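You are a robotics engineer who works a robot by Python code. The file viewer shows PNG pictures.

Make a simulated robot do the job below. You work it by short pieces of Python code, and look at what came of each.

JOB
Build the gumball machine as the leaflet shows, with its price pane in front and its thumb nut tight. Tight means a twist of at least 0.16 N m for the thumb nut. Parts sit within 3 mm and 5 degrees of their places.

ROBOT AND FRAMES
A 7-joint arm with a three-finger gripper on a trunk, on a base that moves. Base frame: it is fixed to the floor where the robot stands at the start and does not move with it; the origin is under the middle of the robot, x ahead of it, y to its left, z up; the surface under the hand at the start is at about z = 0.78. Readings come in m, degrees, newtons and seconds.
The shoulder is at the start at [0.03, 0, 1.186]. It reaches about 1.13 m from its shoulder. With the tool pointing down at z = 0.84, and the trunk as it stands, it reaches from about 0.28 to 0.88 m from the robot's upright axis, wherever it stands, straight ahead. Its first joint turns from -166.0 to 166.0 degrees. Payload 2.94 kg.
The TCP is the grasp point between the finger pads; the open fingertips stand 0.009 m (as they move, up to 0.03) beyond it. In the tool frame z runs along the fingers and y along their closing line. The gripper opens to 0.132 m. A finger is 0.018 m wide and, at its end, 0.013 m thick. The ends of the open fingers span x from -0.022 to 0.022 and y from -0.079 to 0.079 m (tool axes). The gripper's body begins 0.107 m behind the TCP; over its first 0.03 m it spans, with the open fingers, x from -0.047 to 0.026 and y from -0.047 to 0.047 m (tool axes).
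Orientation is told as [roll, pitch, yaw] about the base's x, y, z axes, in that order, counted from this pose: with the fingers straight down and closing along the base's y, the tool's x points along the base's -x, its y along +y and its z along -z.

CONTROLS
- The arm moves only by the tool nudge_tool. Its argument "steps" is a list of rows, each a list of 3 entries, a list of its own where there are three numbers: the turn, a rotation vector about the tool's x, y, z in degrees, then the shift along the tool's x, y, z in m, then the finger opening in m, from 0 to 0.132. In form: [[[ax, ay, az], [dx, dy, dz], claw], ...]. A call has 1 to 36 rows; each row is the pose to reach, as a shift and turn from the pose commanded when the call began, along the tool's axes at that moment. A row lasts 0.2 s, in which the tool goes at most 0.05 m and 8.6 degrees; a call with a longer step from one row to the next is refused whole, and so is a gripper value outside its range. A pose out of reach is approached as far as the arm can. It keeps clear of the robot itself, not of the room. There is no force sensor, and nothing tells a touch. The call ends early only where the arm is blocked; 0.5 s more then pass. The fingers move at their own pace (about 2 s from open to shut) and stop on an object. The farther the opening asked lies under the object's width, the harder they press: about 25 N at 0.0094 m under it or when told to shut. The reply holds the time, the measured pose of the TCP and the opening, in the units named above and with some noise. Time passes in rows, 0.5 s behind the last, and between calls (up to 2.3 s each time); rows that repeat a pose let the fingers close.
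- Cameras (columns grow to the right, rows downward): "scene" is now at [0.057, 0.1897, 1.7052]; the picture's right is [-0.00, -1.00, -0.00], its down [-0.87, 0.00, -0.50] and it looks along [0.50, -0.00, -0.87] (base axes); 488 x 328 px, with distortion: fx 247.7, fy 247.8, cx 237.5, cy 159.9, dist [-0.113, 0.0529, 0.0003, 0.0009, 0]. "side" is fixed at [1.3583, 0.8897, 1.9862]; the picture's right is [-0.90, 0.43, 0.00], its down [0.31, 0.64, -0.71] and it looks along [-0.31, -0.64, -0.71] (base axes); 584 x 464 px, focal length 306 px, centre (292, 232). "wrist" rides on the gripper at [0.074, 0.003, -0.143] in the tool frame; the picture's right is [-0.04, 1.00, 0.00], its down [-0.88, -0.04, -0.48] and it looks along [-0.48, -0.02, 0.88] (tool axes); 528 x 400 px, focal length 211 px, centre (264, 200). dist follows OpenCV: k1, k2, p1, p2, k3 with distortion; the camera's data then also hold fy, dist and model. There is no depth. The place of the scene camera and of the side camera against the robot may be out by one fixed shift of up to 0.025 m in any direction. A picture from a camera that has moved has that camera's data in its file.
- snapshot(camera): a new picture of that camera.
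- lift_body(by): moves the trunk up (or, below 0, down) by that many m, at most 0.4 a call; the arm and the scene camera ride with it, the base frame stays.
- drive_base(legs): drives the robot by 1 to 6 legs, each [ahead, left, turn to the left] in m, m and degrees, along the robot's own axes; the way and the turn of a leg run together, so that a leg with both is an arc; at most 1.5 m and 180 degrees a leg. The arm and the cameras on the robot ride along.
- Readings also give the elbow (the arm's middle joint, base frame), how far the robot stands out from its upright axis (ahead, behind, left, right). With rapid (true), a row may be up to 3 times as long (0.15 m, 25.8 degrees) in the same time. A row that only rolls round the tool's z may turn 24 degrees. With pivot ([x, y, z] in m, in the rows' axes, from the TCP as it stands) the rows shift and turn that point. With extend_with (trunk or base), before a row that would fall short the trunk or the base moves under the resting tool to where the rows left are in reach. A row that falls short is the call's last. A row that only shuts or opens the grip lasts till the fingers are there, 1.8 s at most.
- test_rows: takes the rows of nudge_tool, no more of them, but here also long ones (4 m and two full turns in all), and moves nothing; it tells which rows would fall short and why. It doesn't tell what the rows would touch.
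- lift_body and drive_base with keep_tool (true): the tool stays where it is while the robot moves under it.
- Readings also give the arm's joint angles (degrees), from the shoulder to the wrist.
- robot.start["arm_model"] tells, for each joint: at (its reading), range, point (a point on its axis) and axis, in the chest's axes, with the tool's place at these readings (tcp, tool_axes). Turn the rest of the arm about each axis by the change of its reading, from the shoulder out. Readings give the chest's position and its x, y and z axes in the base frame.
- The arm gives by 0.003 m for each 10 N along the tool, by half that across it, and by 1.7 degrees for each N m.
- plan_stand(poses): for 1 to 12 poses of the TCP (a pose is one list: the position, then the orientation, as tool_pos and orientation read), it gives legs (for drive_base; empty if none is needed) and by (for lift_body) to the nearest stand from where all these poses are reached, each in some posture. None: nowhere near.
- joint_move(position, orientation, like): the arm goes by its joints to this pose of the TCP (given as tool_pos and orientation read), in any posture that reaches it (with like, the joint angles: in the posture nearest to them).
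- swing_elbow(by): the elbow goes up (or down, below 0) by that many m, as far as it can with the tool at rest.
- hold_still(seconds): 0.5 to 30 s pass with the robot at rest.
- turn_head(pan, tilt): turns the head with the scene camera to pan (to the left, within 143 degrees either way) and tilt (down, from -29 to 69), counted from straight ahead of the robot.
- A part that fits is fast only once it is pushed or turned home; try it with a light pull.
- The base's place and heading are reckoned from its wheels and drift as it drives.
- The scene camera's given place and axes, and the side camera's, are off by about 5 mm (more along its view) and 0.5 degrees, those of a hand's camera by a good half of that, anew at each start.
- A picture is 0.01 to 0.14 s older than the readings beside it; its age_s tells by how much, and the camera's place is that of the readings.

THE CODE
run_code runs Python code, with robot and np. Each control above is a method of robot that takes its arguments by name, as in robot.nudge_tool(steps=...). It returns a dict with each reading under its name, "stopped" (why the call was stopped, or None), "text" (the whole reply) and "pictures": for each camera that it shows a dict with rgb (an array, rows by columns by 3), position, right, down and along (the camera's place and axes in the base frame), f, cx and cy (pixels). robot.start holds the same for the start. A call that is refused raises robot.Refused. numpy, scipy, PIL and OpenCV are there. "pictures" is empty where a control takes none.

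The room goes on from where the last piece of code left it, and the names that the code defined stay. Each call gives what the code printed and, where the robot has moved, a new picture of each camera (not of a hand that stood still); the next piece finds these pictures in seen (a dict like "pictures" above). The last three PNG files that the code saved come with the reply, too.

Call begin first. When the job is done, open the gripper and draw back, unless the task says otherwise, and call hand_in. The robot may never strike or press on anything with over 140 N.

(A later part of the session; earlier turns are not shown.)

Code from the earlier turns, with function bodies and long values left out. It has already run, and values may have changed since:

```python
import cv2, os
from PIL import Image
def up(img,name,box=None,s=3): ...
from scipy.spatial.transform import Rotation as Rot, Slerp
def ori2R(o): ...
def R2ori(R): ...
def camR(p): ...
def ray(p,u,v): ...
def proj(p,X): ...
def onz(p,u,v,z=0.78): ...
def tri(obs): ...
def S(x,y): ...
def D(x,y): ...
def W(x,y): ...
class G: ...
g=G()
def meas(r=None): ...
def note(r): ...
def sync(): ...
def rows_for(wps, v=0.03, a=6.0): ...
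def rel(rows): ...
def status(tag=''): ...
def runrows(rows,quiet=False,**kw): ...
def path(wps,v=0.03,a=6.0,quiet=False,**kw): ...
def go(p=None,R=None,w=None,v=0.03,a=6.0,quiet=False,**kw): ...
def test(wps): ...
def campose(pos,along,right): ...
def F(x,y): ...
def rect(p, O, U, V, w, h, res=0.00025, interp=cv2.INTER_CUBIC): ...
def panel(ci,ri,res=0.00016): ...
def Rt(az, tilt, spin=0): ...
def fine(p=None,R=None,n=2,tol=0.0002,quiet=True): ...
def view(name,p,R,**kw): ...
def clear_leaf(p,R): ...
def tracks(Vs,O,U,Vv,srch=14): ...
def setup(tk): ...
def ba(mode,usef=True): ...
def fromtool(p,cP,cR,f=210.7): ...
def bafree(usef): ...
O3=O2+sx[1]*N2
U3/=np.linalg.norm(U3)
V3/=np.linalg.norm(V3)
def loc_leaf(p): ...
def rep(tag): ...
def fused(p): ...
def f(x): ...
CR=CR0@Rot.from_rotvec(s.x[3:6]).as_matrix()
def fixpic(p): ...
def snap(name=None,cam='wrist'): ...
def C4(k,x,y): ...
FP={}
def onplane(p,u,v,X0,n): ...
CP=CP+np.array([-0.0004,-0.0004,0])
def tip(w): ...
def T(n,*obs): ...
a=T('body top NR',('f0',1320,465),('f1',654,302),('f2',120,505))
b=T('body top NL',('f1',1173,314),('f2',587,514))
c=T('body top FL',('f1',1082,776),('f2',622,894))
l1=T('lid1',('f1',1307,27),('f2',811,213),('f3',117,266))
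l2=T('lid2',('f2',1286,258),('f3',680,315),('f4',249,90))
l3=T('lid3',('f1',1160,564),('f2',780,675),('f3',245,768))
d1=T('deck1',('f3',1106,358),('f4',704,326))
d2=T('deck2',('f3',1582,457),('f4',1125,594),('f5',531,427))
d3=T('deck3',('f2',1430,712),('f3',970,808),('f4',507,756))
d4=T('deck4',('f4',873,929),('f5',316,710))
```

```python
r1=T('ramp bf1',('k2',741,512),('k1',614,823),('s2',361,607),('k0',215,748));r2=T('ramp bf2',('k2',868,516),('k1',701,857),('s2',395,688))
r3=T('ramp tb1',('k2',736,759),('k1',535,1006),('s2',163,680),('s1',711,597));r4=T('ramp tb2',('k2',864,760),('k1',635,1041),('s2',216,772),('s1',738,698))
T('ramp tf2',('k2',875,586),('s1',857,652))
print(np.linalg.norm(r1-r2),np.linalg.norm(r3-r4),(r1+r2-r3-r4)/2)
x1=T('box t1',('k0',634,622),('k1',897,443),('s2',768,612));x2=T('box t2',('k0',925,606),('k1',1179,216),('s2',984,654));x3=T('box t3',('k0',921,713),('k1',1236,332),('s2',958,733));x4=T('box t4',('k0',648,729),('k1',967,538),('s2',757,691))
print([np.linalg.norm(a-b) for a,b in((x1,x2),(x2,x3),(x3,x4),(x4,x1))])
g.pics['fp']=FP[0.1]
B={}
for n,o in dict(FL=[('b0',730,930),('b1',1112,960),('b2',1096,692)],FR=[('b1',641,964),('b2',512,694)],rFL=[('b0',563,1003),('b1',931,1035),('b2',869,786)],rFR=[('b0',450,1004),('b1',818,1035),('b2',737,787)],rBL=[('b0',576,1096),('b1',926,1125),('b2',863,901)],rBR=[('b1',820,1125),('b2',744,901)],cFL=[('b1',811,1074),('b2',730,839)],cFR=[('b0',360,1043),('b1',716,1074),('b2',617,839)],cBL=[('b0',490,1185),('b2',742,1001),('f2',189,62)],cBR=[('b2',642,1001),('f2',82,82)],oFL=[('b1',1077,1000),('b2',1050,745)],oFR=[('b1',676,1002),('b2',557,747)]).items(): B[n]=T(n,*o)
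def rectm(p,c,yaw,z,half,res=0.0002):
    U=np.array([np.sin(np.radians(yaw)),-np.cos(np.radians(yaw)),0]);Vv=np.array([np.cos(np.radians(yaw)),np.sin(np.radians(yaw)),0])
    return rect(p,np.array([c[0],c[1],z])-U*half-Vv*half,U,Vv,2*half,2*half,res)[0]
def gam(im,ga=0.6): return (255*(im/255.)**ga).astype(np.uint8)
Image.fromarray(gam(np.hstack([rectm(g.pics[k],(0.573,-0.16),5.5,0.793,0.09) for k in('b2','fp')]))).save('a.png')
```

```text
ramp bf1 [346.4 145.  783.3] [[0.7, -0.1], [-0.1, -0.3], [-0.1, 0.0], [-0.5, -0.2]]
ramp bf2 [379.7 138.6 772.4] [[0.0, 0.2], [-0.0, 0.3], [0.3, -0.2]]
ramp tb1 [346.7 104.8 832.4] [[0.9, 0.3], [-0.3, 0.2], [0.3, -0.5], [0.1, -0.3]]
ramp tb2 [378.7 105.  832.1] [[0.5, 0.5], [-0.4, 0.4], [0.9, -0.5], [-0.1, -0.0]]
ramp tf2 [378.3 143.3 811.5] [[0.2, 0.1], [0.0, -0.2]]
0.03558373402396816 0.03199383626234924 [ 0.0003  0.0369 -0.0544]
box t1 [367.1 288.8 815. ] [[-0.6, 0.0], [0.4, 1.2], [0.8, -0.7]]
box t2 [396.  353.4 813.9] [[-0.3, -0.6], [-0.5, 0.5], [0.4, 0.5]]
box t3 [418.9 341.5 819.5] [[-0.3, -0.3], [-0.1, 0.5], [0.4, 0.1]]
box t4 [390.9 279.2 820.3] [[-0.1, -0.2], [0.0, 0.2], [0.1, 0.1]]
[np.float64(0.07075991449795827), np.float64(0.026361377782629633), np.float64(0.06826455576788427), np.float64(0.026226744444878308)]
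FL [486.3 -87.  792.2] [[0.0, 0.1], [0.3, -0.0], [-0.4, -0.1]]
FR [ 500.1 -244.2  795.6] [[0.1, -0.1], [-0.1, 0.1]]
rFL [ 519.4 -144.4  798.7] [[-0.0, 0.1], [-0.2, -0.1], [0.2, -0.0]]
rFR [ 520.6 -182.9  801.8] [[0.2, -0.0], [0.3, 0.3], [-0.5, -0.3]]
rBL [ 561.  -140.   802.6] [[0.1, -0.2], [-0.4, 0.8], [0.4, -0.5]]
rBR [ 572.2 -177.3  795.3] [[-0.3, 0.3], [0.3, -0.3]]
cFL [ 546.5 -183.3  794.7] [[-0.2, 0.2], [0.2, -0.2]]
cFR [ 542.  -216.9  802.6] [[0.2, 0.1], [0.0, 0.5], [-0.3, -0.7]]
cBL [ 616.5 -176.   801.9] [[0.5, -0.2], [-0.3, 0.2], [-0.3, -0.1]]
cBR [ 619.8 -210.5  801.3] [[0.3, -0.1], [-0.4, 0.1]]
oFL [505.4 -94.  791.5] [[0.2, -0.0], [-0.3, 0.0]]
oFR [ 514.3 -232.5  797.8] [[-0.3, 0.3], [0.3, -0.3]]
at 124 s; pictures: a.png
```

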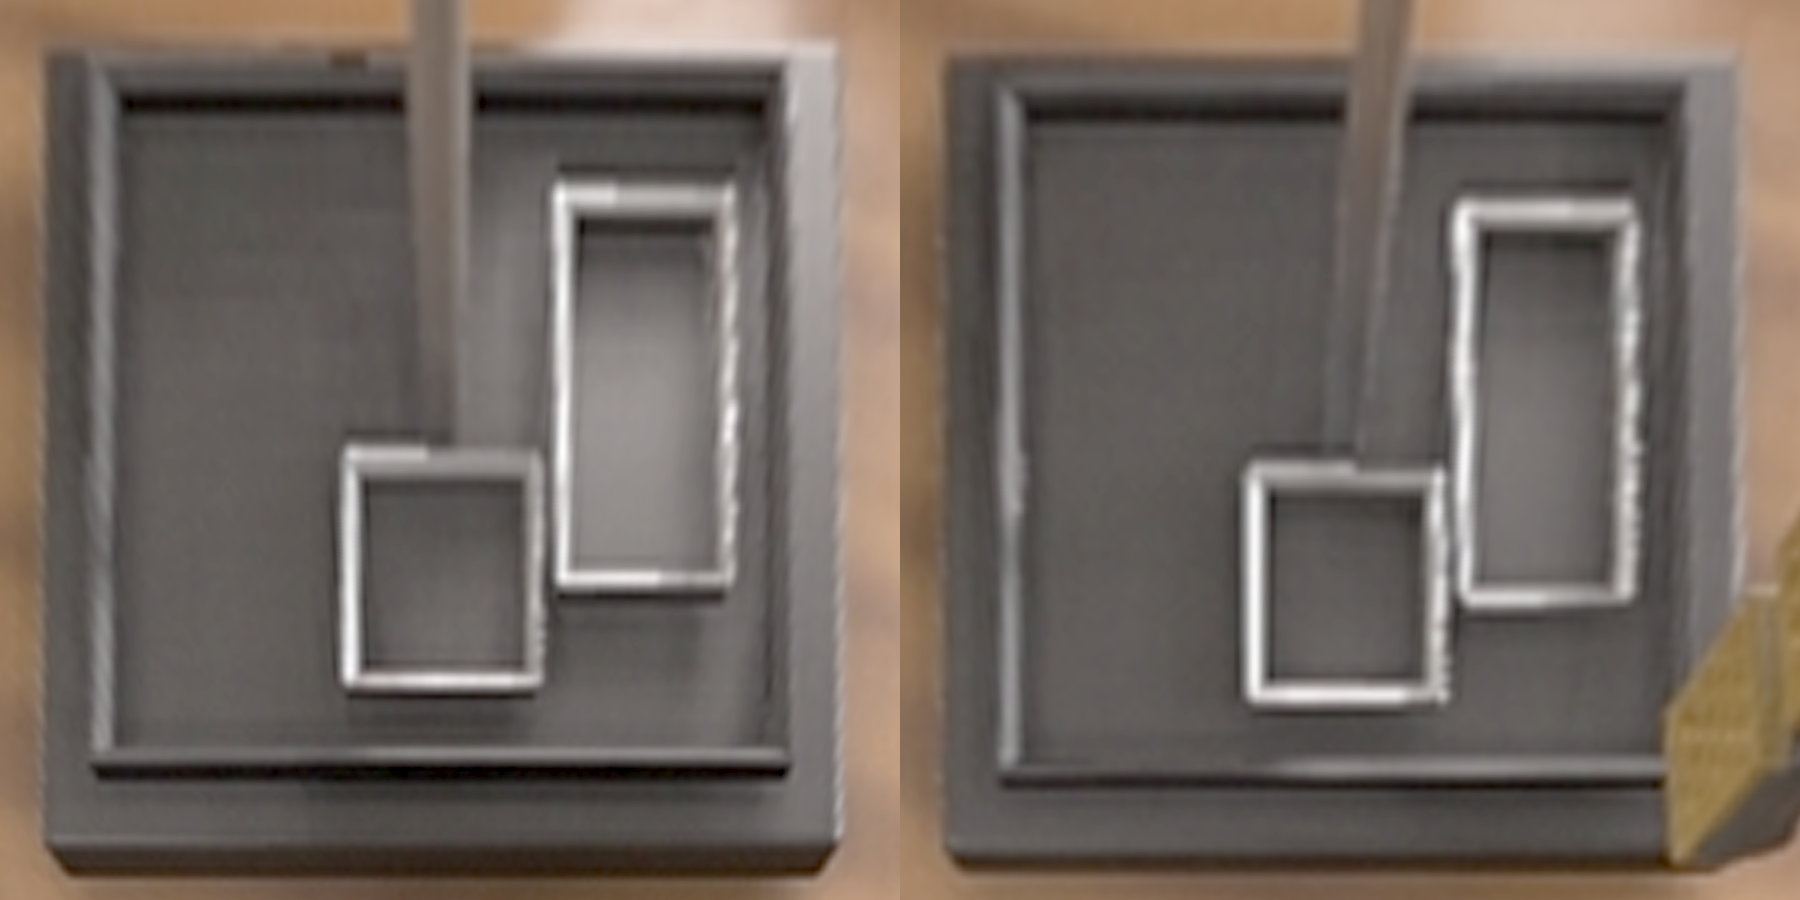

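```python
open('/workdir/runs/start0/kit.py','w').write('''
from scipy.ndimage import map_coordinates
class Prim:
    def __init__(s,Vt,n,smooth=False,use=True,skip=None):
        s.V=np.array(Vt,float);s.n=n;s.smooth=smooth;s.use=use;s.skip=skip
    def xf(s,R,t): return Prim(s.V@R.T+t,s.n,s.smooth,s.use,s.skip)
    def planes(s):
        n=s.n;Vv=s.V;c=Vv.mean(0);i=np.arange(n);j=(i+1)%n
        N=np.vstack([np.cross(Vv[j]+Vv[j+n]-Vv[i]-Vv[i+n],Vv[i+n]+Vv[j+n]-Vv[i]-Vv[j]),np.cross(Vv[n//3]-Vv[0],Vv[2*n//3]-Vv[0]),np.cross(Vv[n+n//3]-Vv[n],Vv[n+2*n//3]-Vv[n])])
        Pp=np.vstack([Vv[:n],Vv[0],Vv[n]]);N/=np.linalg.norm(N,axis=1)[:,None]+1e-30
        N*=np.sign(((Pp-c)*N).sum(1))[:,None];return N,(N*Pp).sum(1)
    def edges(s):
        n=s.n;E=[]
        for i in range(n):
            j=(i+1)%n;E+=[(i,j,i,n,'b'),(i+n,j+n,i,n+1,'t'),(j,j+n,i,j,'v')]
        return E
def box(x0,x1,y0,y1,z0,z1,**k): return Prim([[x,y,z] for z in(z0,z1) for x,y in((x0,y0),(x1,y0),(x1,y1),(x0,y1))],4,**k)
def cyl(cx,cy,r,z0,z1,n=24,**k):
    a=np.arange(n)*2*np.pi/n;return Prim([[cx+r*np.cos(t),cy+r*np.sin(t),z] for z in(z0,z1) for t in a],n,smooth=True,**k)
def ring(cx,cy,r,z,n=16): return cyl(cx,cy,r,z+2e-5,z+6e-5,n,skip='bv')
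def patch(x0,x1,y0,y1,z): return box(x0,x1,y0,y1,z+2e-5,z+6e-5,skip='bv')
def Rz(a): return Rot.from_euler('z',a,degrees=True).as_matrix()
def Ry(a): return Rot.from_euler('y',a,degrees=True).as_matrix()
def Rx(a): return Rot.from_euler('x',a,degrees=True).as_matrix()
def xf(ps,R,t): return [p.xf(R,np.array(t,float)) for p in ps]
def occl(ps): return [Prim(p.V,p.n,p.smooth,False) for p in ps]
def fingers(w,m=0.0015):
    t=tip(w);o=[]
    for x0,x1,sg in((-.009,.009,-1),(.004,.022,1),(-.022,-.004,1)):
        ys=sorted([sg*(w/2-0.0005),sg*(w/2+0.013+m)]);o.append(box(x0-m,x1+m,*ys,t-0.025,t+0.0005,use=False))
        ys=sorted([sg*(w/2-0.0005),sg*(w/2+0.024+m)]);o.append(box(x0-m-.002,x1+m+.002,*ys,t-0.095,t-0.022,use=False))
        ya,yb=sg*(w/2+0.002),sg*0.024
        o.append(Prim([[x,y+d*sg,z] for y,z in((ya,t-0.085),(yb,-0.115)) for x,d in((x0-m,0),(x1+m,0),(x1+m,.022),(x0-m,.022))],4,use=False))
    return o
BM=np.ones((400,528),np.uint8)
cv2.fillPoly(BM,[np.array([[15,400],[75,325],[100,316],[160,316],[168,301],[352,296],[362,296],[370,283],[400,283],[425,308],[455,320],[515,400]])],0)
BM[:3]=0;BM[:,:3]=0;BM[:,-3:]=0;BM[-3:]=0
def samples(ps,occ,p,step=0.002):
    o=np.array(p['position'],float);S_=[];X=[]
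    PL=[q.planes() for q in ps]
    for k,q in enumerate(ps):
        if not q.use: continue
        N,d=PL[k];fr=N@o>d
        for i,j,a,b,ty in q.edges():
            if q.skip and ty in q.skip: continue
            if not(fr[a] or fr[b]): continue
            if ty=='v' and q.smooth and fr[a]==fr[b]: continue
            m=max(1,int(round(np.linalg.norm(q.V[i]-q.V[j])/step)))
            for t in (np.arange(m)+.5)/m: S_.append((k,i,j,t));X.append(q.V[i]*(1-t)+q.V[j]*t)
    if not X: return [],np.zeros((0,3))
    X=np.array(X);D_=X-o;ok=(D_@np.array(p['along']))>0.03;L=np.linalg.norm(D_,axis=1);ks=np.array([s[0] for s in S_])
    for k,(N,d) in enumerate(PL+[q.planes() for q in occ]):
        den=D_@N.T;num=(d-1e-5-N@o)[None];t=num/np.where(abs(den)<1e-12,1e-12,den)
        t0=np.where(den<0,t,0).max(1);t1=np.where(den>0,t,9).min(1)
        ok&=~((t0<t1)&(t0<1-0.0002/L)&(ks!=k))
    uv=proj(p,X);h,w=p['rgb'].shape[:2] if 'rgb' in p else (400,528)
    ok&=(uv[:,0]>2)&(uv[:,0]<w-2)&(uv[:,1]>2)&(uv[:,1]<h-2)
    if w==528: ok&=BM[np.clip(uv[:,1].astype(int),0,399),np.clip(uv[:,0].astype(int),0,527)]>0
    return [s for s,k in zip(S_,ok) if k],X[ok]
def picocc(p): return xf(fingers(p['width']),p['tR'],p['tp']) if p['rgb'].shape[1]==528 else []
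def evalS(ps,S_):
    off=np.cumsum([0]+[len(q.V) for q in ps]);Vv=np.vstack([q.V for q in ps]);k,i,j,t=S_
    A_=Vv[off[k]+i];B_=Vv[off[k]+j];return A_+(B_-A_)*t[:,None],B_-A_
def pert(p,d):
    q=dict(p);q['position']=p['position']+d[:3]*1e-3;M=Rot.from_rotvec(d[3:],degrees=True).as_matrix()@camR(p);q['right'],q['down'],q['along']=M.T;return q
def findedges(p,uv,nr,rg,minc=4):
    if 'fl' not in p: p['fl']=255*(p['rgb'].astype(np.float32)/255)**1.0
    s=np.arange(-rg-.5,rg+.51,.25);tg=np.c_[-nr[:,1],nr[:,0]];pr=0
    for a in(-.7,0,.7):
        q=uv[:,None]+nr[:,None]*s[None,:,None]+a*tg[:,None]-0.5
        pr=pr+cv2.remap(p['fl'],q[...,0].astype(np.float32),q[...,1].astype(np.float32),cv2.INTER_CUBIC)/3
    gr=np.linalg.norm(pr[:,4:]-pr[:,:-4],axis=2);s=s[2:-2]
    pk=np.zeros_like(gr);pk[:,1:-1]=gr[:,1:-1]*((gr[:,1:-1]>=gr[:,2:])&(gr[:,1:-1]>=gr[:,:-2]))
    k=(pk*np.exp(-.5*(s/(rg*.8))**2)).argmax(1);r=np.arange(len(k));k=np.clip(k,1,len(s)-2)
    a,b,c=gr[r,k-1],gr[r,k],gr[r,k+1];d=s[k]+.25*np.clip(.5*(a-c)/np.minimum(a-2*b+c,-1e-6),-1,1)
    return d,np.where(pk[r,k]>minc,np.minimum(1,pk[r,k]/30)**.5,0)
def fit(model,par,pics,rgs=(4,2.5,1.5,1.2),cam=(0.6,0.08),occ=(),step=0.002,quiet=False):
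    # model(P,pic)->prims in world ; par: name->(value,sigma) ; cam: sigma of each picture's pose
    names=[k for k,v in par.items() if v[1]>0];P0={k:v[0] for k,v in par.items()};sg=np.array([par[k][1] for k in names]);n=len(names)
    x=np.zeros(n+(6*len(pics) if cam else 0));cs=np.array([cam[0]]*3+[cam[1]]*3) if cam else None
    def getP(x): P=dict(P0);P.update({k:P0[k]+x[i]*sg[i] for i,k in enumerate(names)});return P
    def getC(x,i): return pert(pics[i],x[n+6*i:n+6*i+6]*cs) if cam else pics[i]
    for rg in rgs:
        obs=[]
        for i,p in enumerate(pics):
            q=getC(x,i);ps=model(getP(x),p);S_,X=samples(ps,list(occ)+picocc(p),q,step)
            if not S_: obs.append(None);continue
            S_=[np.array(a) for a in zip(*S_)];X,Tg=evalS(ps,S_);uv=proj(q,X);tg=proj(q,X+Tg*1e-3)-uv;tg/=np.linalg.norm(tg,axis=1)[:,None]+1e-12;nr=np.c_[-tg[:,1],tg[:,0]]
            d,w=findedges(p,uv,nr,rg);obs.append((S_,nr,(uv*nr).sum(1)+d,w))
        def res(x):
            P=getP(x);e=[];ws=[]
            for i,o in enumerate(obs):
                if o is None: continue
                X,_=evalS(model(P,pics[i]),o[0]);e.append((proj(getC(x,i),X)*o[1]).sum(1)-o[2]);ws.append(o[3])
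            return np.concatenate(e),np.concatenate(ws)
        e,w=res(x);J=np.array([(res(x+1e-3*v)[0]-e)/1e-3 for v in np.eye(len(x))]).T;dx=np.zeros(len(x))
        for it in range(12):
            r=e+J@dx;W_=w**2/(1+(r/max(0.35,rg/4))**2)/0.8**2
            H=J.T@(J*W_[:,None])+np.eye(len(x));dx=np.linalg.solve(H,-J.T@(W_*e)-x)
        x=x+dx
    P=getP(x);sd=np.sqrt(np.diag(np.linalg.inv(H)))[:n]*sg;r=e+J@dx
    if not quiet: print('fit n=%d med=%.2f'%((w>0).sum(),np.median(abs(r[w>0]))),' '.join('%s=%.2f(%.2f)'%(k,P[k],s) for k,s in zip(names,sd)))
    return P,[getC(x,i) for i in range(len(pics))]
def overlay(p,ps,bx=None,s=None,ga=0.75,occ=(),size=800,pts=None,col=(0,255,0)):
    S_,X=samples(ps,list(occ)+picocc(p),p,0.0012);uv=proj(p,X) if len(X) else np.zeros((0,2));h,w=p['rgb'].shape[:2]
    if bx is None:
        c=(uv.min(0)+uv.max(0))/2;r=int(min((uv.max(0)-uv.min(0)).max()/2+10,h//2));bx=(c[0],c[1],r)
    r=int(bx[2]);x0=int(np.clip(bx[0]-r,0,w-2*r));y0=int(np.clip(bx[1]-r,0,h-2*r));s=size/(2*r)
    im=cv2.resize(np.ascontiguousarray(p['rgb'][y0:y0+2*r,x0:x0+2*r]),(size,size),interpolation=cv2.INTER_CUBIC);im=np.ascontiguousarray(gam(im,ga))
    for u,v in (uv-[x0,y0])*s: cv2.circle(im,(int(u),int(v)),1,col,-1)
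    if pts is not None:
        for u,v in (proj(p,pts)-[x0,y0])*s: cv2.drawMarker(im,(int(u),int(v)),(0,255,255),cv2.MARKER_CROSS,14,1)
    cv2.putText(im,'%d,%d x%.3f'%(x0,y0,s),(4,16),0,0.5,(255,255,0),1);return im
def save(name,ims,cols=2):
    ims=list(ims)
    while len(ims)%cols and len(ims)>cols: ims.append(np.zeros_like(ims[0]))
    Image.fromarray(np.vstack([np.hstack(ims[i:i+cols]) for i in range(0,len(ims),cols)])).save(name)
def mm(ps): return [Prim(p.V*1e-3,p.n,p.smooth,p.use,p.skip) for p in ps]
def ringm(cx,cy,r,z,n=16): return cyl(cx,cy,r,z+.02,z+.06,n,skip='bv')
def patchm(x0,x1,y0,y1,z): return box(x0,x1,y0,y1,z+.02,z+.06,skip='bv')
def pose(P): return Rz(P['yaw'])@Ry(P.get('ry',0))@Rx(P.get('rx',0)),np.array([P['x'],P['y'],P['z']])*1e-3
def placed(fn): return lambda P,p=None: xf(mm(fn(P)),*pose(P))
''')
exec(open('/workdir/runs/start0/kit.py').read())
def m_base(P):
    h=P['h'];o=[box(-h,h,-h,h,-P['t'],0),cyl(P['rox'],P['roy'],P['rr'],0,P['rl'],skip='bt')]
    for k in 'rc':
        x0,x1,y0,y1=[P[k+s] for s in('x0','x1','y0','y1')];o.append(box(x0,x1,y0,y1,P['rh']-0.05,P['rh'],skip='bv'))
    return o
par=dict(x=(572,3),y=(-158.5,3),z=(795,3),yaw=(5,1),h=(79,2),t=(12,2),rox=(0,0),roy=(0,0),rr=(4,.5),rl=(283,0),rh=(5,2),rx0=(-51,2),rx1=(-6,2),ry0=(-20,2),ry1=(20,2),cx0=(-31,2),cx1=(45,2),cy0=(-56,2),cy1=(-22,2))
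ks=['b0','b1','b2','fp','f0','f2']
PB,cs_=fit(placed(m_base),par,[g.pics[k] for k in ks])
save('a.png',[overlay(c,placed(m_base)(PB),size=600) for c in cs_],3)
```

```text
fit n=2804 med=0.17 x=571.19(0.36) y=-158.95(0.30) z=794.31(0.50) yaw=5.48(0.06) h=78.94(0.13) t=10.79(0.18) rr=4.33(0.08) rh=6.47(0.21) rx0=-51.93(0.24) rx1=-6.23(0.29) ry0=-19.54(0.15) ry1=18.79(0.14) cx0=-32.83(0.28) cx1=44.84(0.21) cy0=-56.71(0.17) cy1=-22.16(0.13)
at 124 s; pictures: a.png
```

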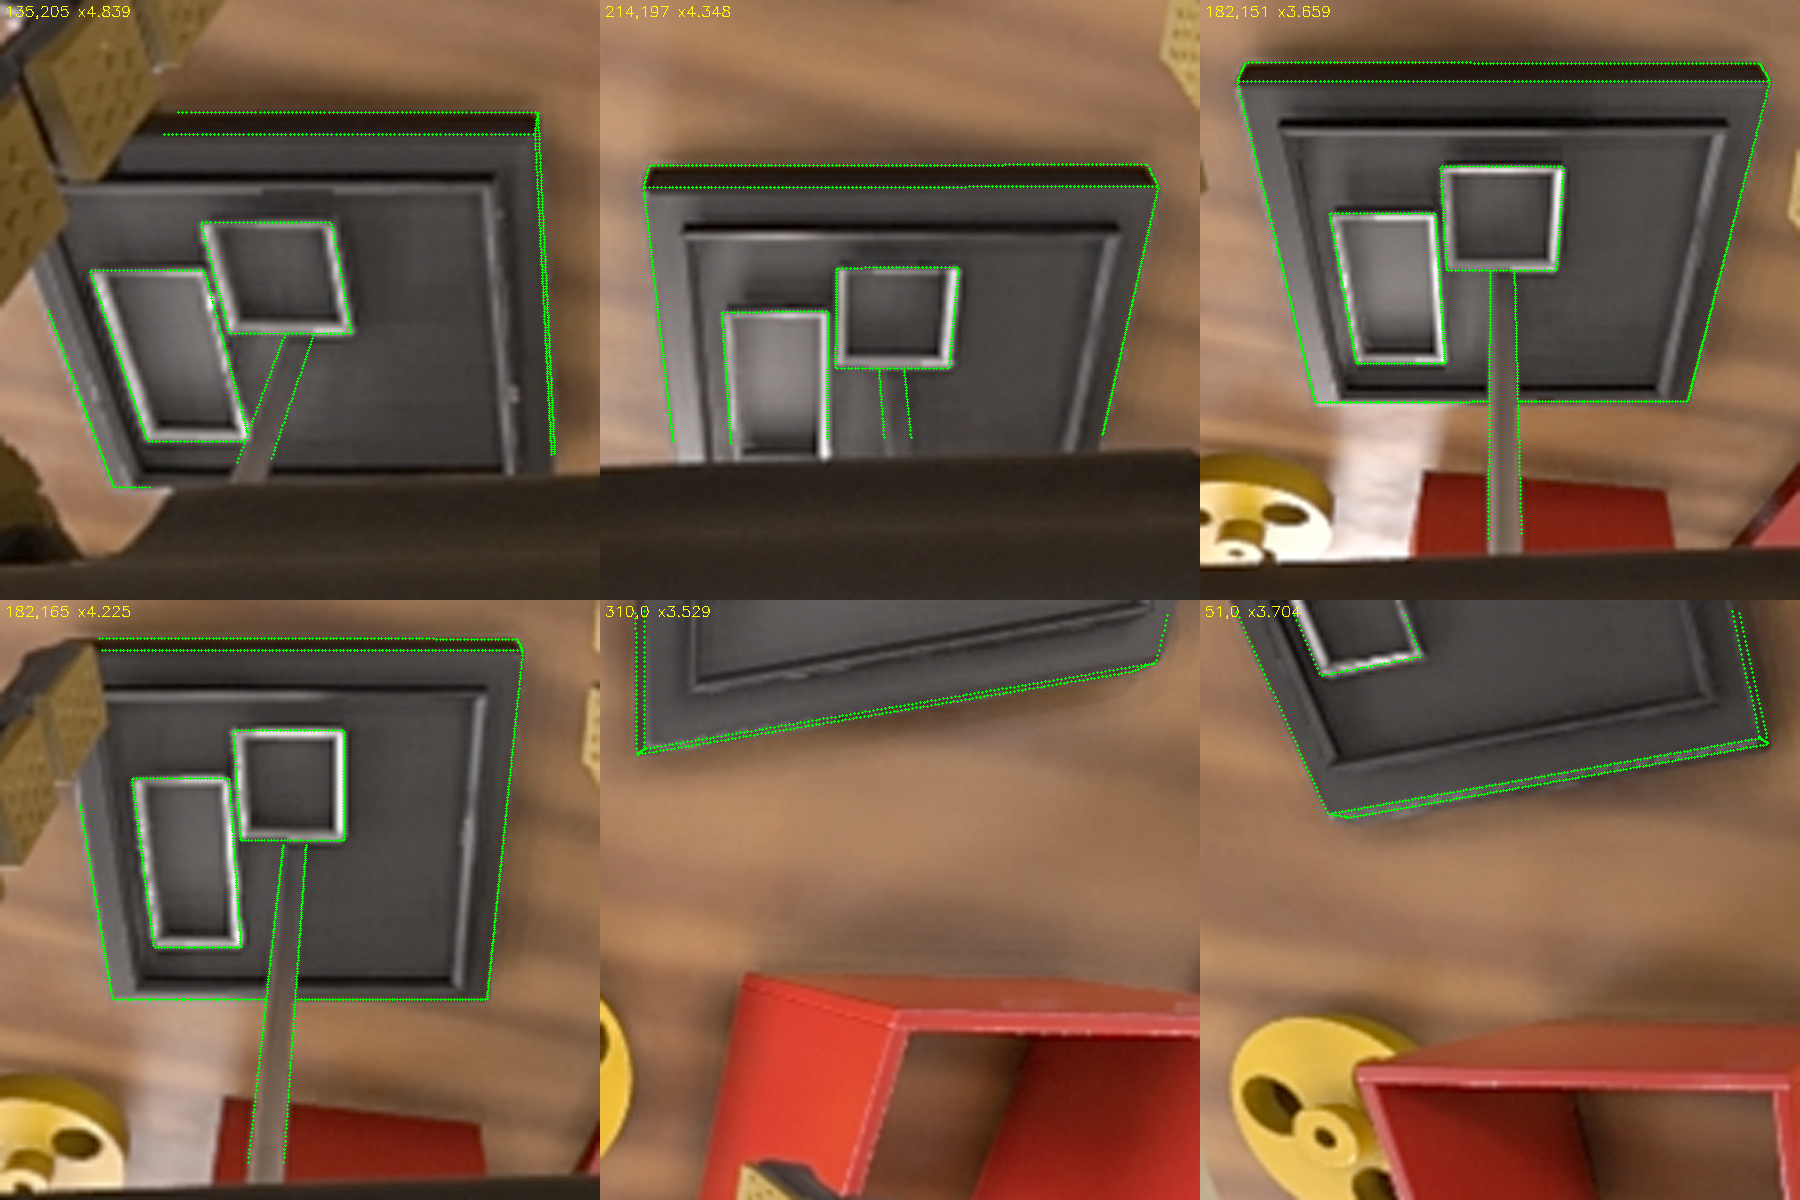

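```python
def wedge(x0,x1,y0,y1,h0,h1,**k): return Prim([[x0,y0,0],[x1,y0,0],[x1,y1,0],[x0,y1,0],[x0,y0,h0],[x1,y0,h1],[x1,y1,h1],[x0,y1,h0]],4,**k)
def m_ramp(P):
    l,w,t=P['l'],P['w'],P['t']
    return [wedge(-l,l,-w,-w+t,P['h0'],P['h1']),wedge(-l,l,w-t,w,P['h0'],P['h1']),wedge(-l,l,-w+t,w-t,P['h0']-P['d'],P['h1']-P['d'],skip='v')]
par=dict(x=(362.5,2),y=(124,2),z=(783,1),yaw=(-89,2),l=(19,1),w=(16,1),t=(3,.5),h0=(28,2),h1=(50,2),d=(10,3))
ks=['k2','k1','k0','s1','s2','b0','c7','c8']
PR,cs_=fit(placed(m_ramp),par,[g.pics[k] for k in ks],step=0.0015)
save('a.png',[overlay(c,placed(m_ramp)(PR),size=450) for c in cs_],4)
def m_box(P):
    l,w,t,h=P['l'],P['w'],P['t'],P['h'];return [box(-l,l,-w,w,0,h),patchm(-l+t,l-t,-w+t,w-t,h)]
par=dict(x=(393,2),y=(316,2),z=(783,1),yaw=(66,2),l=(35,1),w=(13.5,1),t=(2.5,.5),h=(34,2))
ks=['k1','k0','s1','s2','s3','c0','c7','c8']
PX,cs_=fit(placed(m_box),par,[g.pics[k] for k in ks],step=0.0015)
save('b.png',[overlay(c,placed(m_box)(PX),size=450) for c in cs_],4)
```

```text
fit n=2493 med=0.10 x=362.60(0.27) y=124.22(0.34) z=781.54(0.53) yaw=-89.67(0.10) l=19.15(0.07) w=16.17(0.05) t=3.29(0.05) h0=31.20(0.25) h1=51.23(0.28) d=11.67(0.17)
fit n=2709 med=0.17 x=393.73(0.30) y=316.29(0.26) z=781.96(0.59) yaw=65.79(0.07) l=34.45(0.09) w=13.62(0.04) t=2.52(0.04) h=35.37(0.23)
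at 124 s; pictures: a.png, b.png
```

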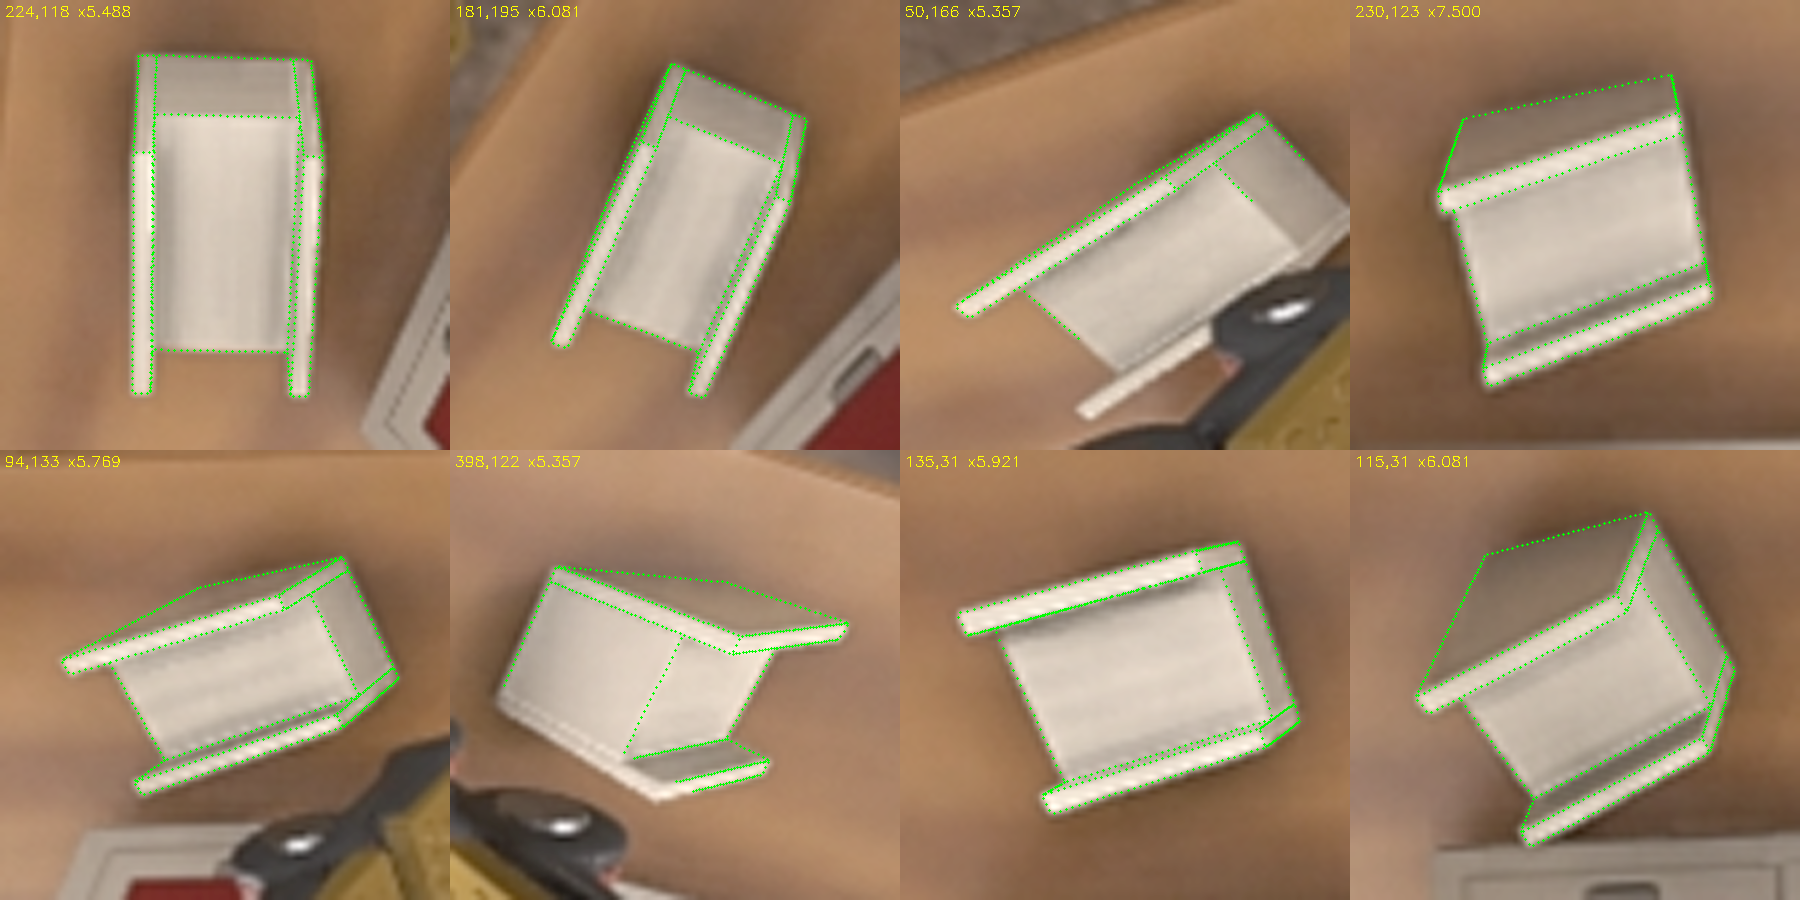

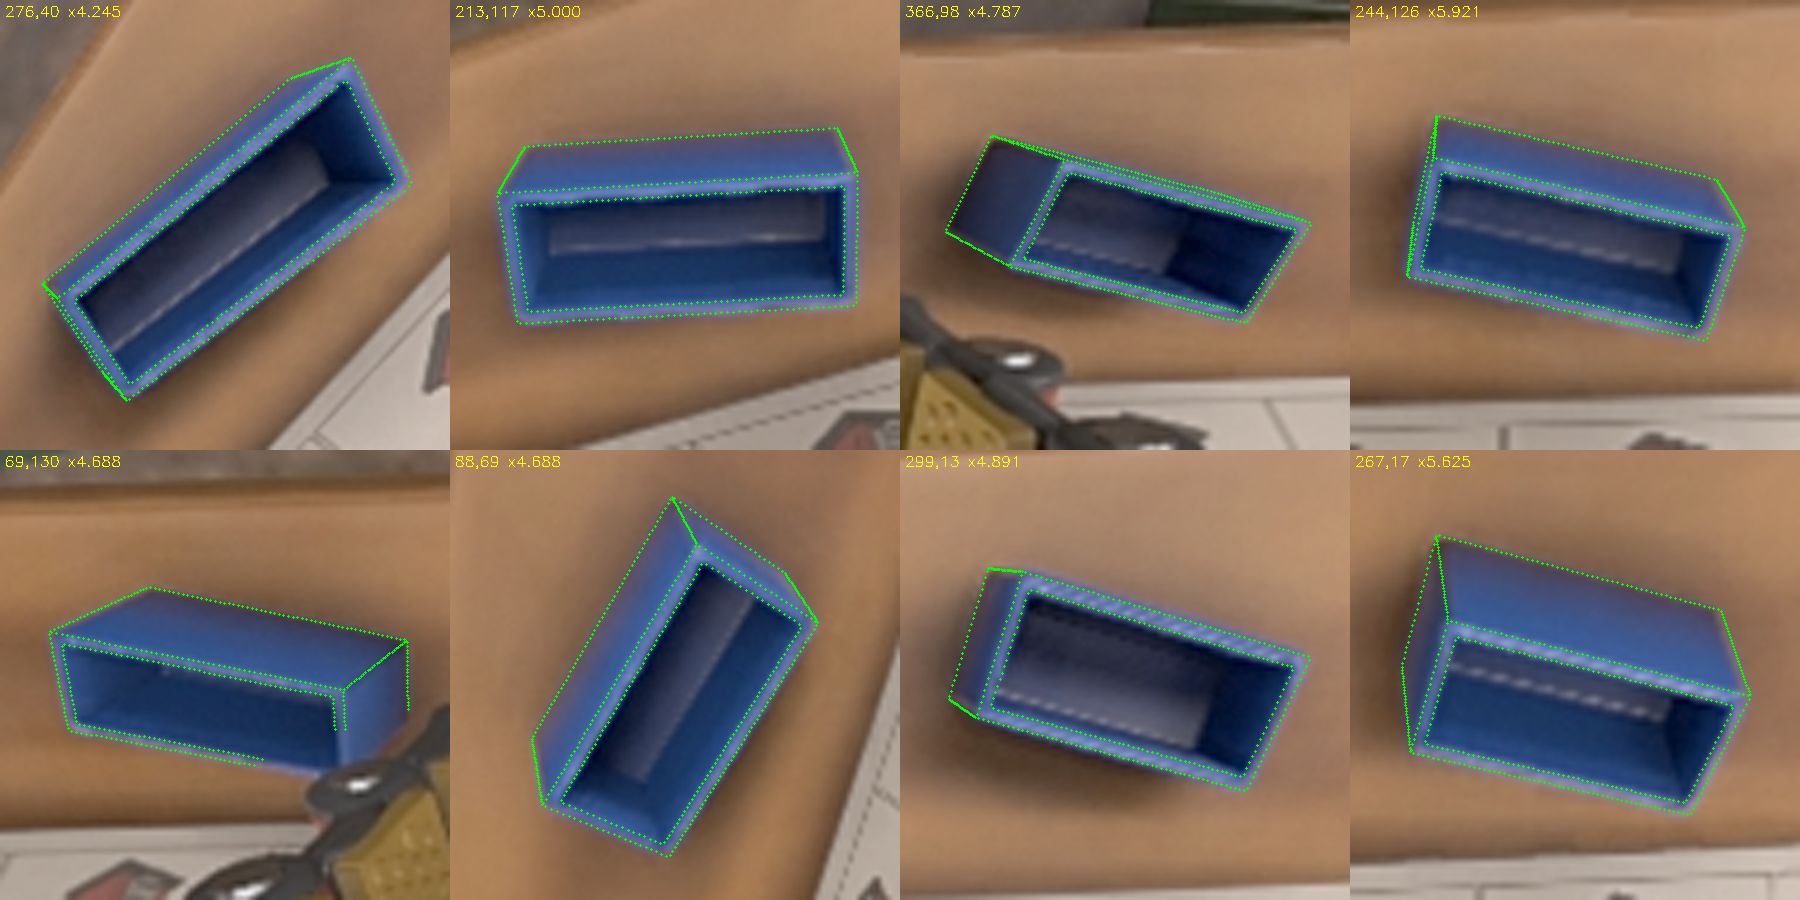

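```python
ZT=782.0
def grip_pts(w):
    t=tip(w);pts=[]
    for q in fingers(w,0)+[box(-.047,.026,-.047,.047,-.137,-.107),cyl(0,0,.048,-.24,-.137,12),cyl(0,0,.058,-.32,-.23,12),box(.04,.095,-.03,.03,-.175,-.13)]:
        for i,j,a,b,ty in q.edges():
            m=max(1,int(np.linalg.norm(q.V[i]-q.V[j])/0.004));pts+=[q.V[i]+(q.V[j]-q.V[i])*k/m for k in range(m)]
    return np.array(pts)
_gp={}
def gpts(w):
    k=round(w,3)
    if k not in _gp: _gp[k]=grip_pts(k)
    return _gp[k]
def sdist(q,X):
    N,d=q.planes();return (X@N.T-d).max(1)
Lb=np.array([-U3[1],U3[0],0]);Lb/=np.linalg.norm(Lb)
_o=O3-0.004*U3;_tri=[_o-0.003*V3,_o+0.302*V3,np.r_[(_o+Lb*0.2)[:2],0.78]]
OBS=dict(leaflet=[Prim(_tri+[x+0.43*U3 for x in _tri],3)],table=[box(0.25,1.1,-0.37,0.9,0.7,ZT/1e3)])
def Mw(P=None):
    return pose(P or PB)
def M2W(v):
    R,t=Mw();return t+R@(np.array(v,float)*1e-3)
OBS['rod']=xf(mm([cyl(0,0,4,0,285,8)]),*Mw());OBS['base']=xf(mm([box(-79,79,-79,79,-12,0),box(-68,68,-68,68,0,7)]),*Mw())
g.held=None
def partpts(ps):
    pts=[]
    for q in ps:
        for i,j,a,b,ty in q.edges():
            m=max(1,int(np.linalg.norm(q.V[i]-q.V[j])/0.004));pts+=[q.V[i]+(q.V[j]-q.V[i])*k/m for k in range(m)]
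    return np.array(pts)
def clearance(wps,held=True,skip=()):
    rows=rows_for(wps,0.01,3.0);out={}
    hp=partpts(xf(g.held['ps'],g.held['R'],g.held['t'])) if (g.held and held) else None
    for p,R,w in rows:
        ww=max(w,g.held['w']) if g.held else w
        X=gpts(ww)@R.T+p
        for k,ps in OBS.items():
            if k in skip: continue
            out[k]=min(out.get(k,9),min(sdist(q,X).min() for q in ps))
            if hp is not None: out['H-'+k]=min(out.get('H-'+k,9),min(sdist(q,hp@R.T+p).min() for q in ps))
    return {k:round(v*1000,1) for k,v in out.items() if v<0.03}
def reach(wps):
    p0,Ra=g.pc,g.Rc;rows=[]
    for wp in wps:
        p0=p0 if wp[0] is None else np.array(wp[0],float);Ra=Ra if wp[1] is None else wp[1];rows.append((p0,Ra,g.w))
    return robot.test_rows(steps=rel(rows))['text']
def safe(wps,mn=4,v=0.03,a=6.0,held=True,skip=(),quiet=False):
    c=clearance(wps,held,skip);t=reach(wps)
    if not quiet or 'every row' not in t: print('clear',c,t)
    if (c and min(c.values())<mn) or 'every row' not in t: print(c);raise RuntimeError('not safe')
    return path(wps,v,a,quiet)
def still(name=None,t=0.6):
    note(robot.hold_still(seconds=t));return snap(name)
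def setpose(c):
    R=camR(c)@CR.T;g.pc=c['position']-R@CP;g.Rc=R
def toolof(c):
    R=camR(c)@CR.T;return c['position']-R@CP,R
def locate(p,ps,occ=(),cam=(1.0,0.1),quiet=False,rgs=(3,2,1.3,1.2)):
    if g.held: occ=list(occ)+occl(xf(g.held['ps'],p['tR']@g.held['R'],p['tp']+p['tR']@g.held['t']))
    _,c=fit(lambda P,q:ps,{},[p],cam=cam,occ=occ,quiet=quiet,rgs=rgs);c=c[0];c['tp'],c['tR']=toolof(c)
    if not quiet: print(' located: vs reading',((c['tp']-p['tp'])*1000).round(2),'vs cmd',((c['tp']-g.pc)*1000).round(2),Rot.from_matrix(c['tR']@g.Rc.T).as_rotvec(degrees=True).round(2))
    return c
def hold(ps,Rw,tw,p):
    g.held=dict(ps=ps,R=p['tR'].T@Rw,t=p['tR'].T@(tw-p['tp']),w=p['width'])
def heldw(p=None):
    t,R=(g.pc,g.Rc) if p is None else (p['tp'],p['tR']);return R@g.held['R'],t+R@g.held['t']
def heldfit(p,st=(1.5,1,1.5),sr=(1.5,2,1.5),about=None,occ=(),rgs=(3,2,1.3,1.2),upd=True,step=0.0012):
    # perturbation in tool axes about the fingertips
    H=g.held;c0=np.array([0,0,tip(p['width'])-0.008]) if about is None else about
    def Hp(P):
        Q=Rot.from_rotvec([P['a'],P['b'],P['c']],degrees=True).as_matrix();return Q@H['R'],c0+Q@(H['t']-c0)+np.array([P['x'],P['y'],P['z']])*1e-3
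    def mod(P,q):
        R,t=Hp(P);return xf(H['ps'],q['tR']@R,q['tp']+q['tR']@t)
    P,_=fit(mod,{k:(0,s) for k,s in zip('xyzabc',list(st)+list(sr))},[p],cam=None,occ=occ,rgs=rgs,step=step)
    im=overlay(p,mod(P,p),occ=occ)
    if upd: H['R'],H['t']=Hp(P)
    return im
def toolfor(Rw,tw):
    R=Rw@g.held['R'].T;return tw-R@g.held['t'],R
def grasp_pose(P,loc,az,tilt,w,spin=0):
    R,t=pose(P);Rg=Rt(P['yaw']+az,tilt,spin);return t+R@(np.array(loc,float)*1e-3)-Rg[:,2]*tip(w),Rg
sync()
pg,Rg=grasp_pose(PR,(2,0,24),0,22,0.032)
safe([(g.pc+[-0.005,0,0.02],None,0.06)],mn=0)
note(robot.hold_still(seconds=1))
safe([(pg-Rg[:,2]*0.04,Rg,0.056)])
p=still('r0')
PR2,cs_=fit(placed(m_ramp),{k:(v,dict(x=2,y=2,z=0.5,yaw=1).get(k,0)) for k,v in PR.items()},[p],cam=None)
save('a.png',[overlay(p,placed(m_ramp)(PR2))])
```

```text
clear {} every row is in reach
 pos [0.3552 0.1385 0.8889] ori [-0.2, -20.2, -84.6] w 0.0792 err mm [ 0.9 -1.7 -0.3] deg [0.1 0.2 0.1] q [-35.9, 2.6, 46.1, 111.1, -31.0, 34.8, 148.5] stopped: None
clear {} every row is in reach
 pos [0.363  0.1462 0.8705] ori [0.1, -22.0, -90.0] w 0.0558 err mm [ 0.5 -2.2  0.2] deg [ 0.  -0.1 -0.3] q [-36.7, 7.0, 46.9, 106.4, -30.0, 36.9, 153.5] stopped: None
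fit n=256 med=0.18 x=362.69(0.07) y=124.10(0.32) z=781.41(0.39) yaw=-89.79(0.27)
at 128 s; pictures: scene, wrist, side, a.png
```

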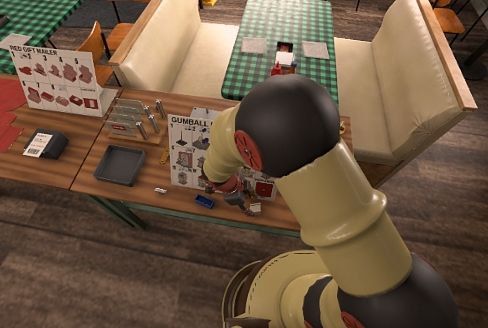

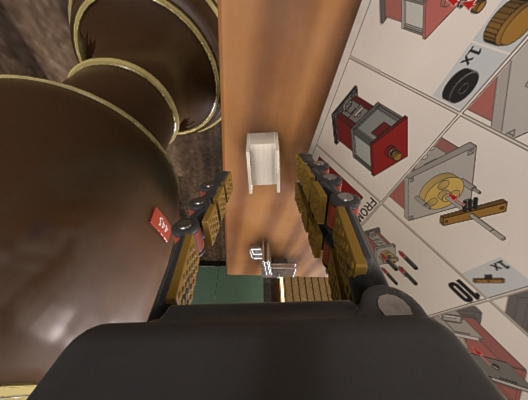

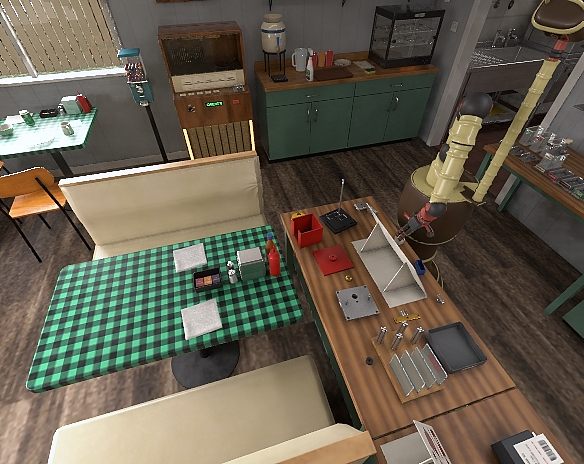

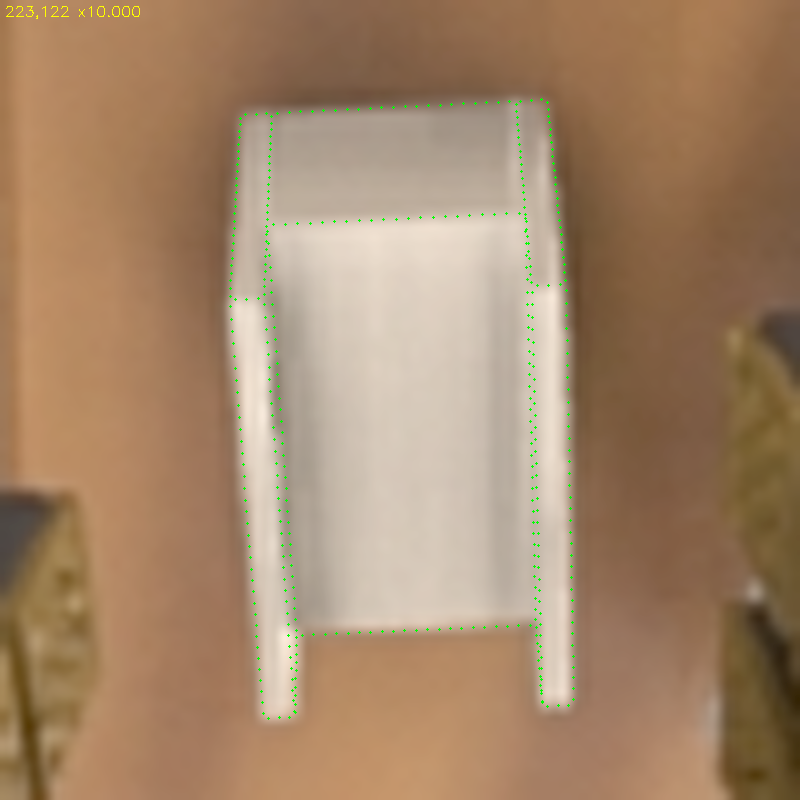

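```python
def grip(w,t=0.8):
    go(w=w,quiet=True);note(robot.hold_still(seconds=t));print('width',g.last['width'])
setpose(p)
pg,Rg=grasp_pose(PR2,(2,0,24),0,22,0.032)
safe([(pg,Rg,0.05)],v=0.012)
p=still()
c=locate(p,placed(m_ramp)(PR2))
if np.linalg.norm(c['tp']-pg)>0.0012: setpose(c);go(pg,Rg)
grip(0.024)
p=snap('r1')
hold(mm(m_ramp(PR2)),*pose(PR2),p)
im1=heldfit(p)
go(g.pc+[0,0,0.03],v=0.01)
p=still('r2');im2=heldfit(p)
save('a.png',[im1,im2])
```

```text
clear {'leaflet': np.float64(19.8), 'table': np.float64(14.8)} every row is in reach
 pos [0.3615 0.1315 0.8336] ori [-0.3, -21.6, -89.8] w 0.0496 err mm [-1.2 -1.8  0.5] deg [ 0.4  0.3 -0.1] q [-34.8, 9.3, 50.5, 104.8, -33.9, 32.6, 156.2] stopped: None
fit n=257 med=0.16 
 located: vs reading [-0.03  0.98  0.25] vs cmd [-0.98 -0.46  1.05] [ 0.39  0.21 -0.17]
 pos [0.3627 0.133  0.8328] ori [0.2, -22.3, -89.6] w 0.0496 err mm [ 0.  -0.3 -0.3] deg [-0.3 -0.2  0.3] q [-35.3, 9.5, 50.9, 104.3, -34.9, 33.0, 157.4] stopped: None
width 0.032
fit n=343 med=0.22 x=-0.67(0.19) y=-0.38(0.06) z=0.60(0.45) a=-0.48(0.47) b=-0.40(0.59) c=-0.24(0.24)
 pos [0.3649 0.1335 0.8623] ori [0.2, -22.3, -89.6] w 0.032 err mm [ 2.2  0.2 -0.8] deg [-0.3 -0.2  0.3] q [-35.2, 6.6, 48.5, 106.4, -32.5, 35.7, 154.2] stopped: None
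fit n=342 med=0.24 x=-0.49(0.22) y=0.03(0.06) z=0.39(0.45) a=-0.04(0.48) b=1.66(0.65) c=-0.12(0.24)
at 133 s; pictures: scene, wrist, side, a.png
```

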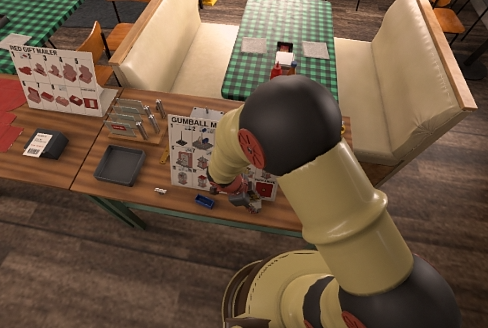

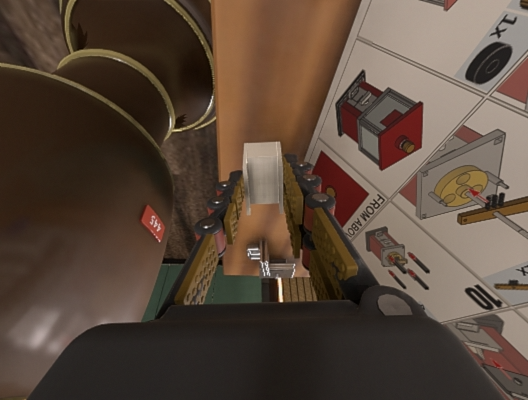

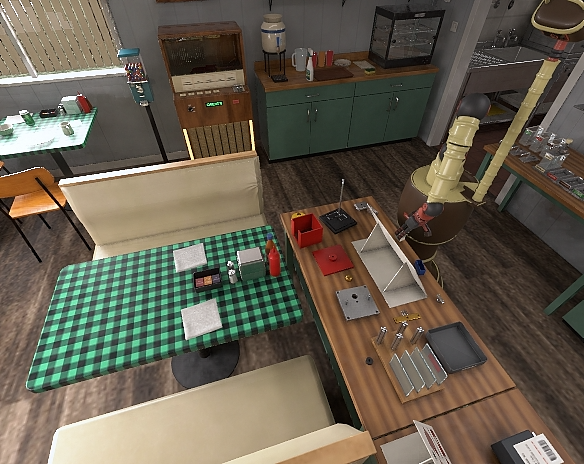

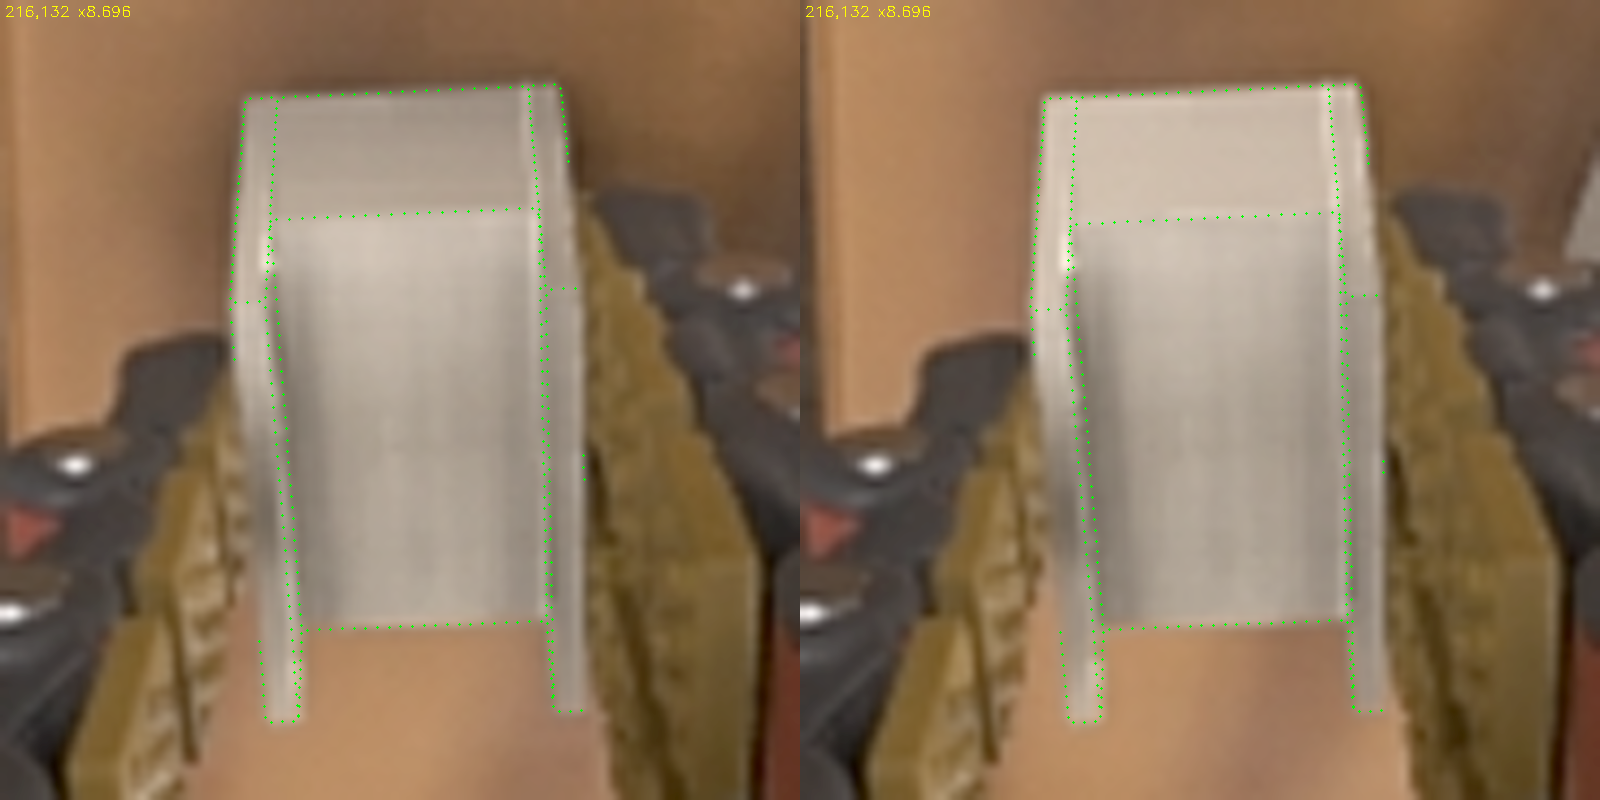

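```python
p=g.pics['r1'];hold(mm(m_ramp(PR2)),*pose(PR2),p);heldfit(p,sr=(0.5,0.5,0.5))
def slot(x,y,z,yaw=0):
    R,t=Mw();return toolfor(R@Rz(yaw),M2W((x,y,z)))
BASE=lambda: placed(m_base)(PB)
ph,Rh=slot(-29.1,0,18)
safe([([0.36,0.08,0.92],None),([0.42,-0.10,0.92],Rh),(ph+[-0.01,0,0.03],Rh),(ph,Rh)])
p=still('r3');c=locate(p,BASE())
Rw,tw=heldw(c)
def inM(Rw,tw):
    R,t=Mw();return (R.T@(tw-t)*1000).round(2),Rot.from_matrix(R.T@Rw).as_euler('xyz',degrees=True).round(2)
print(inM(Rw,tw))
save('a.png',[overlay(c,BASE()+xf(g.held['ps'],Rw,tw),size=1000)])
```

```text
fit n=343 med=0.22 x=-0.69(0.18) y=-0.38(0.06) z=0.59(0.45) a=-0.18(0.34) b=-0.15(0.39) c=-0.10(0.20)
clear {'rod': np.float64(13.6), 'H-rod': np.float64(5.5), 'base': np.float64(25.8), 'H-base': np.float64(11.0)} every row is in reach
 pos [ 0.5362 -0.162   0.8606] ori [-0.4, -22.3, 5.8] w 0.032 err mm [ 3.7  0.4 -2.9] deg [-0.4 -0.2  0.1] q [23.1, 2.2, 58.5, 94.5, -114.0, -11.3, 87.4] stopped: None
fit n=457 med=0.19 
 located: vs reading [-0.92 -0.3  -0.2 ] vs cmd [ 2.05  0.29 -2.76] [-0.43 -0.25  0.19]
(array([-26.84,  -0.28,  15.28]), array([-0.45, -0.21,  0.19]))
at 140 s; pictures: scene, wrist, side, a.png
```

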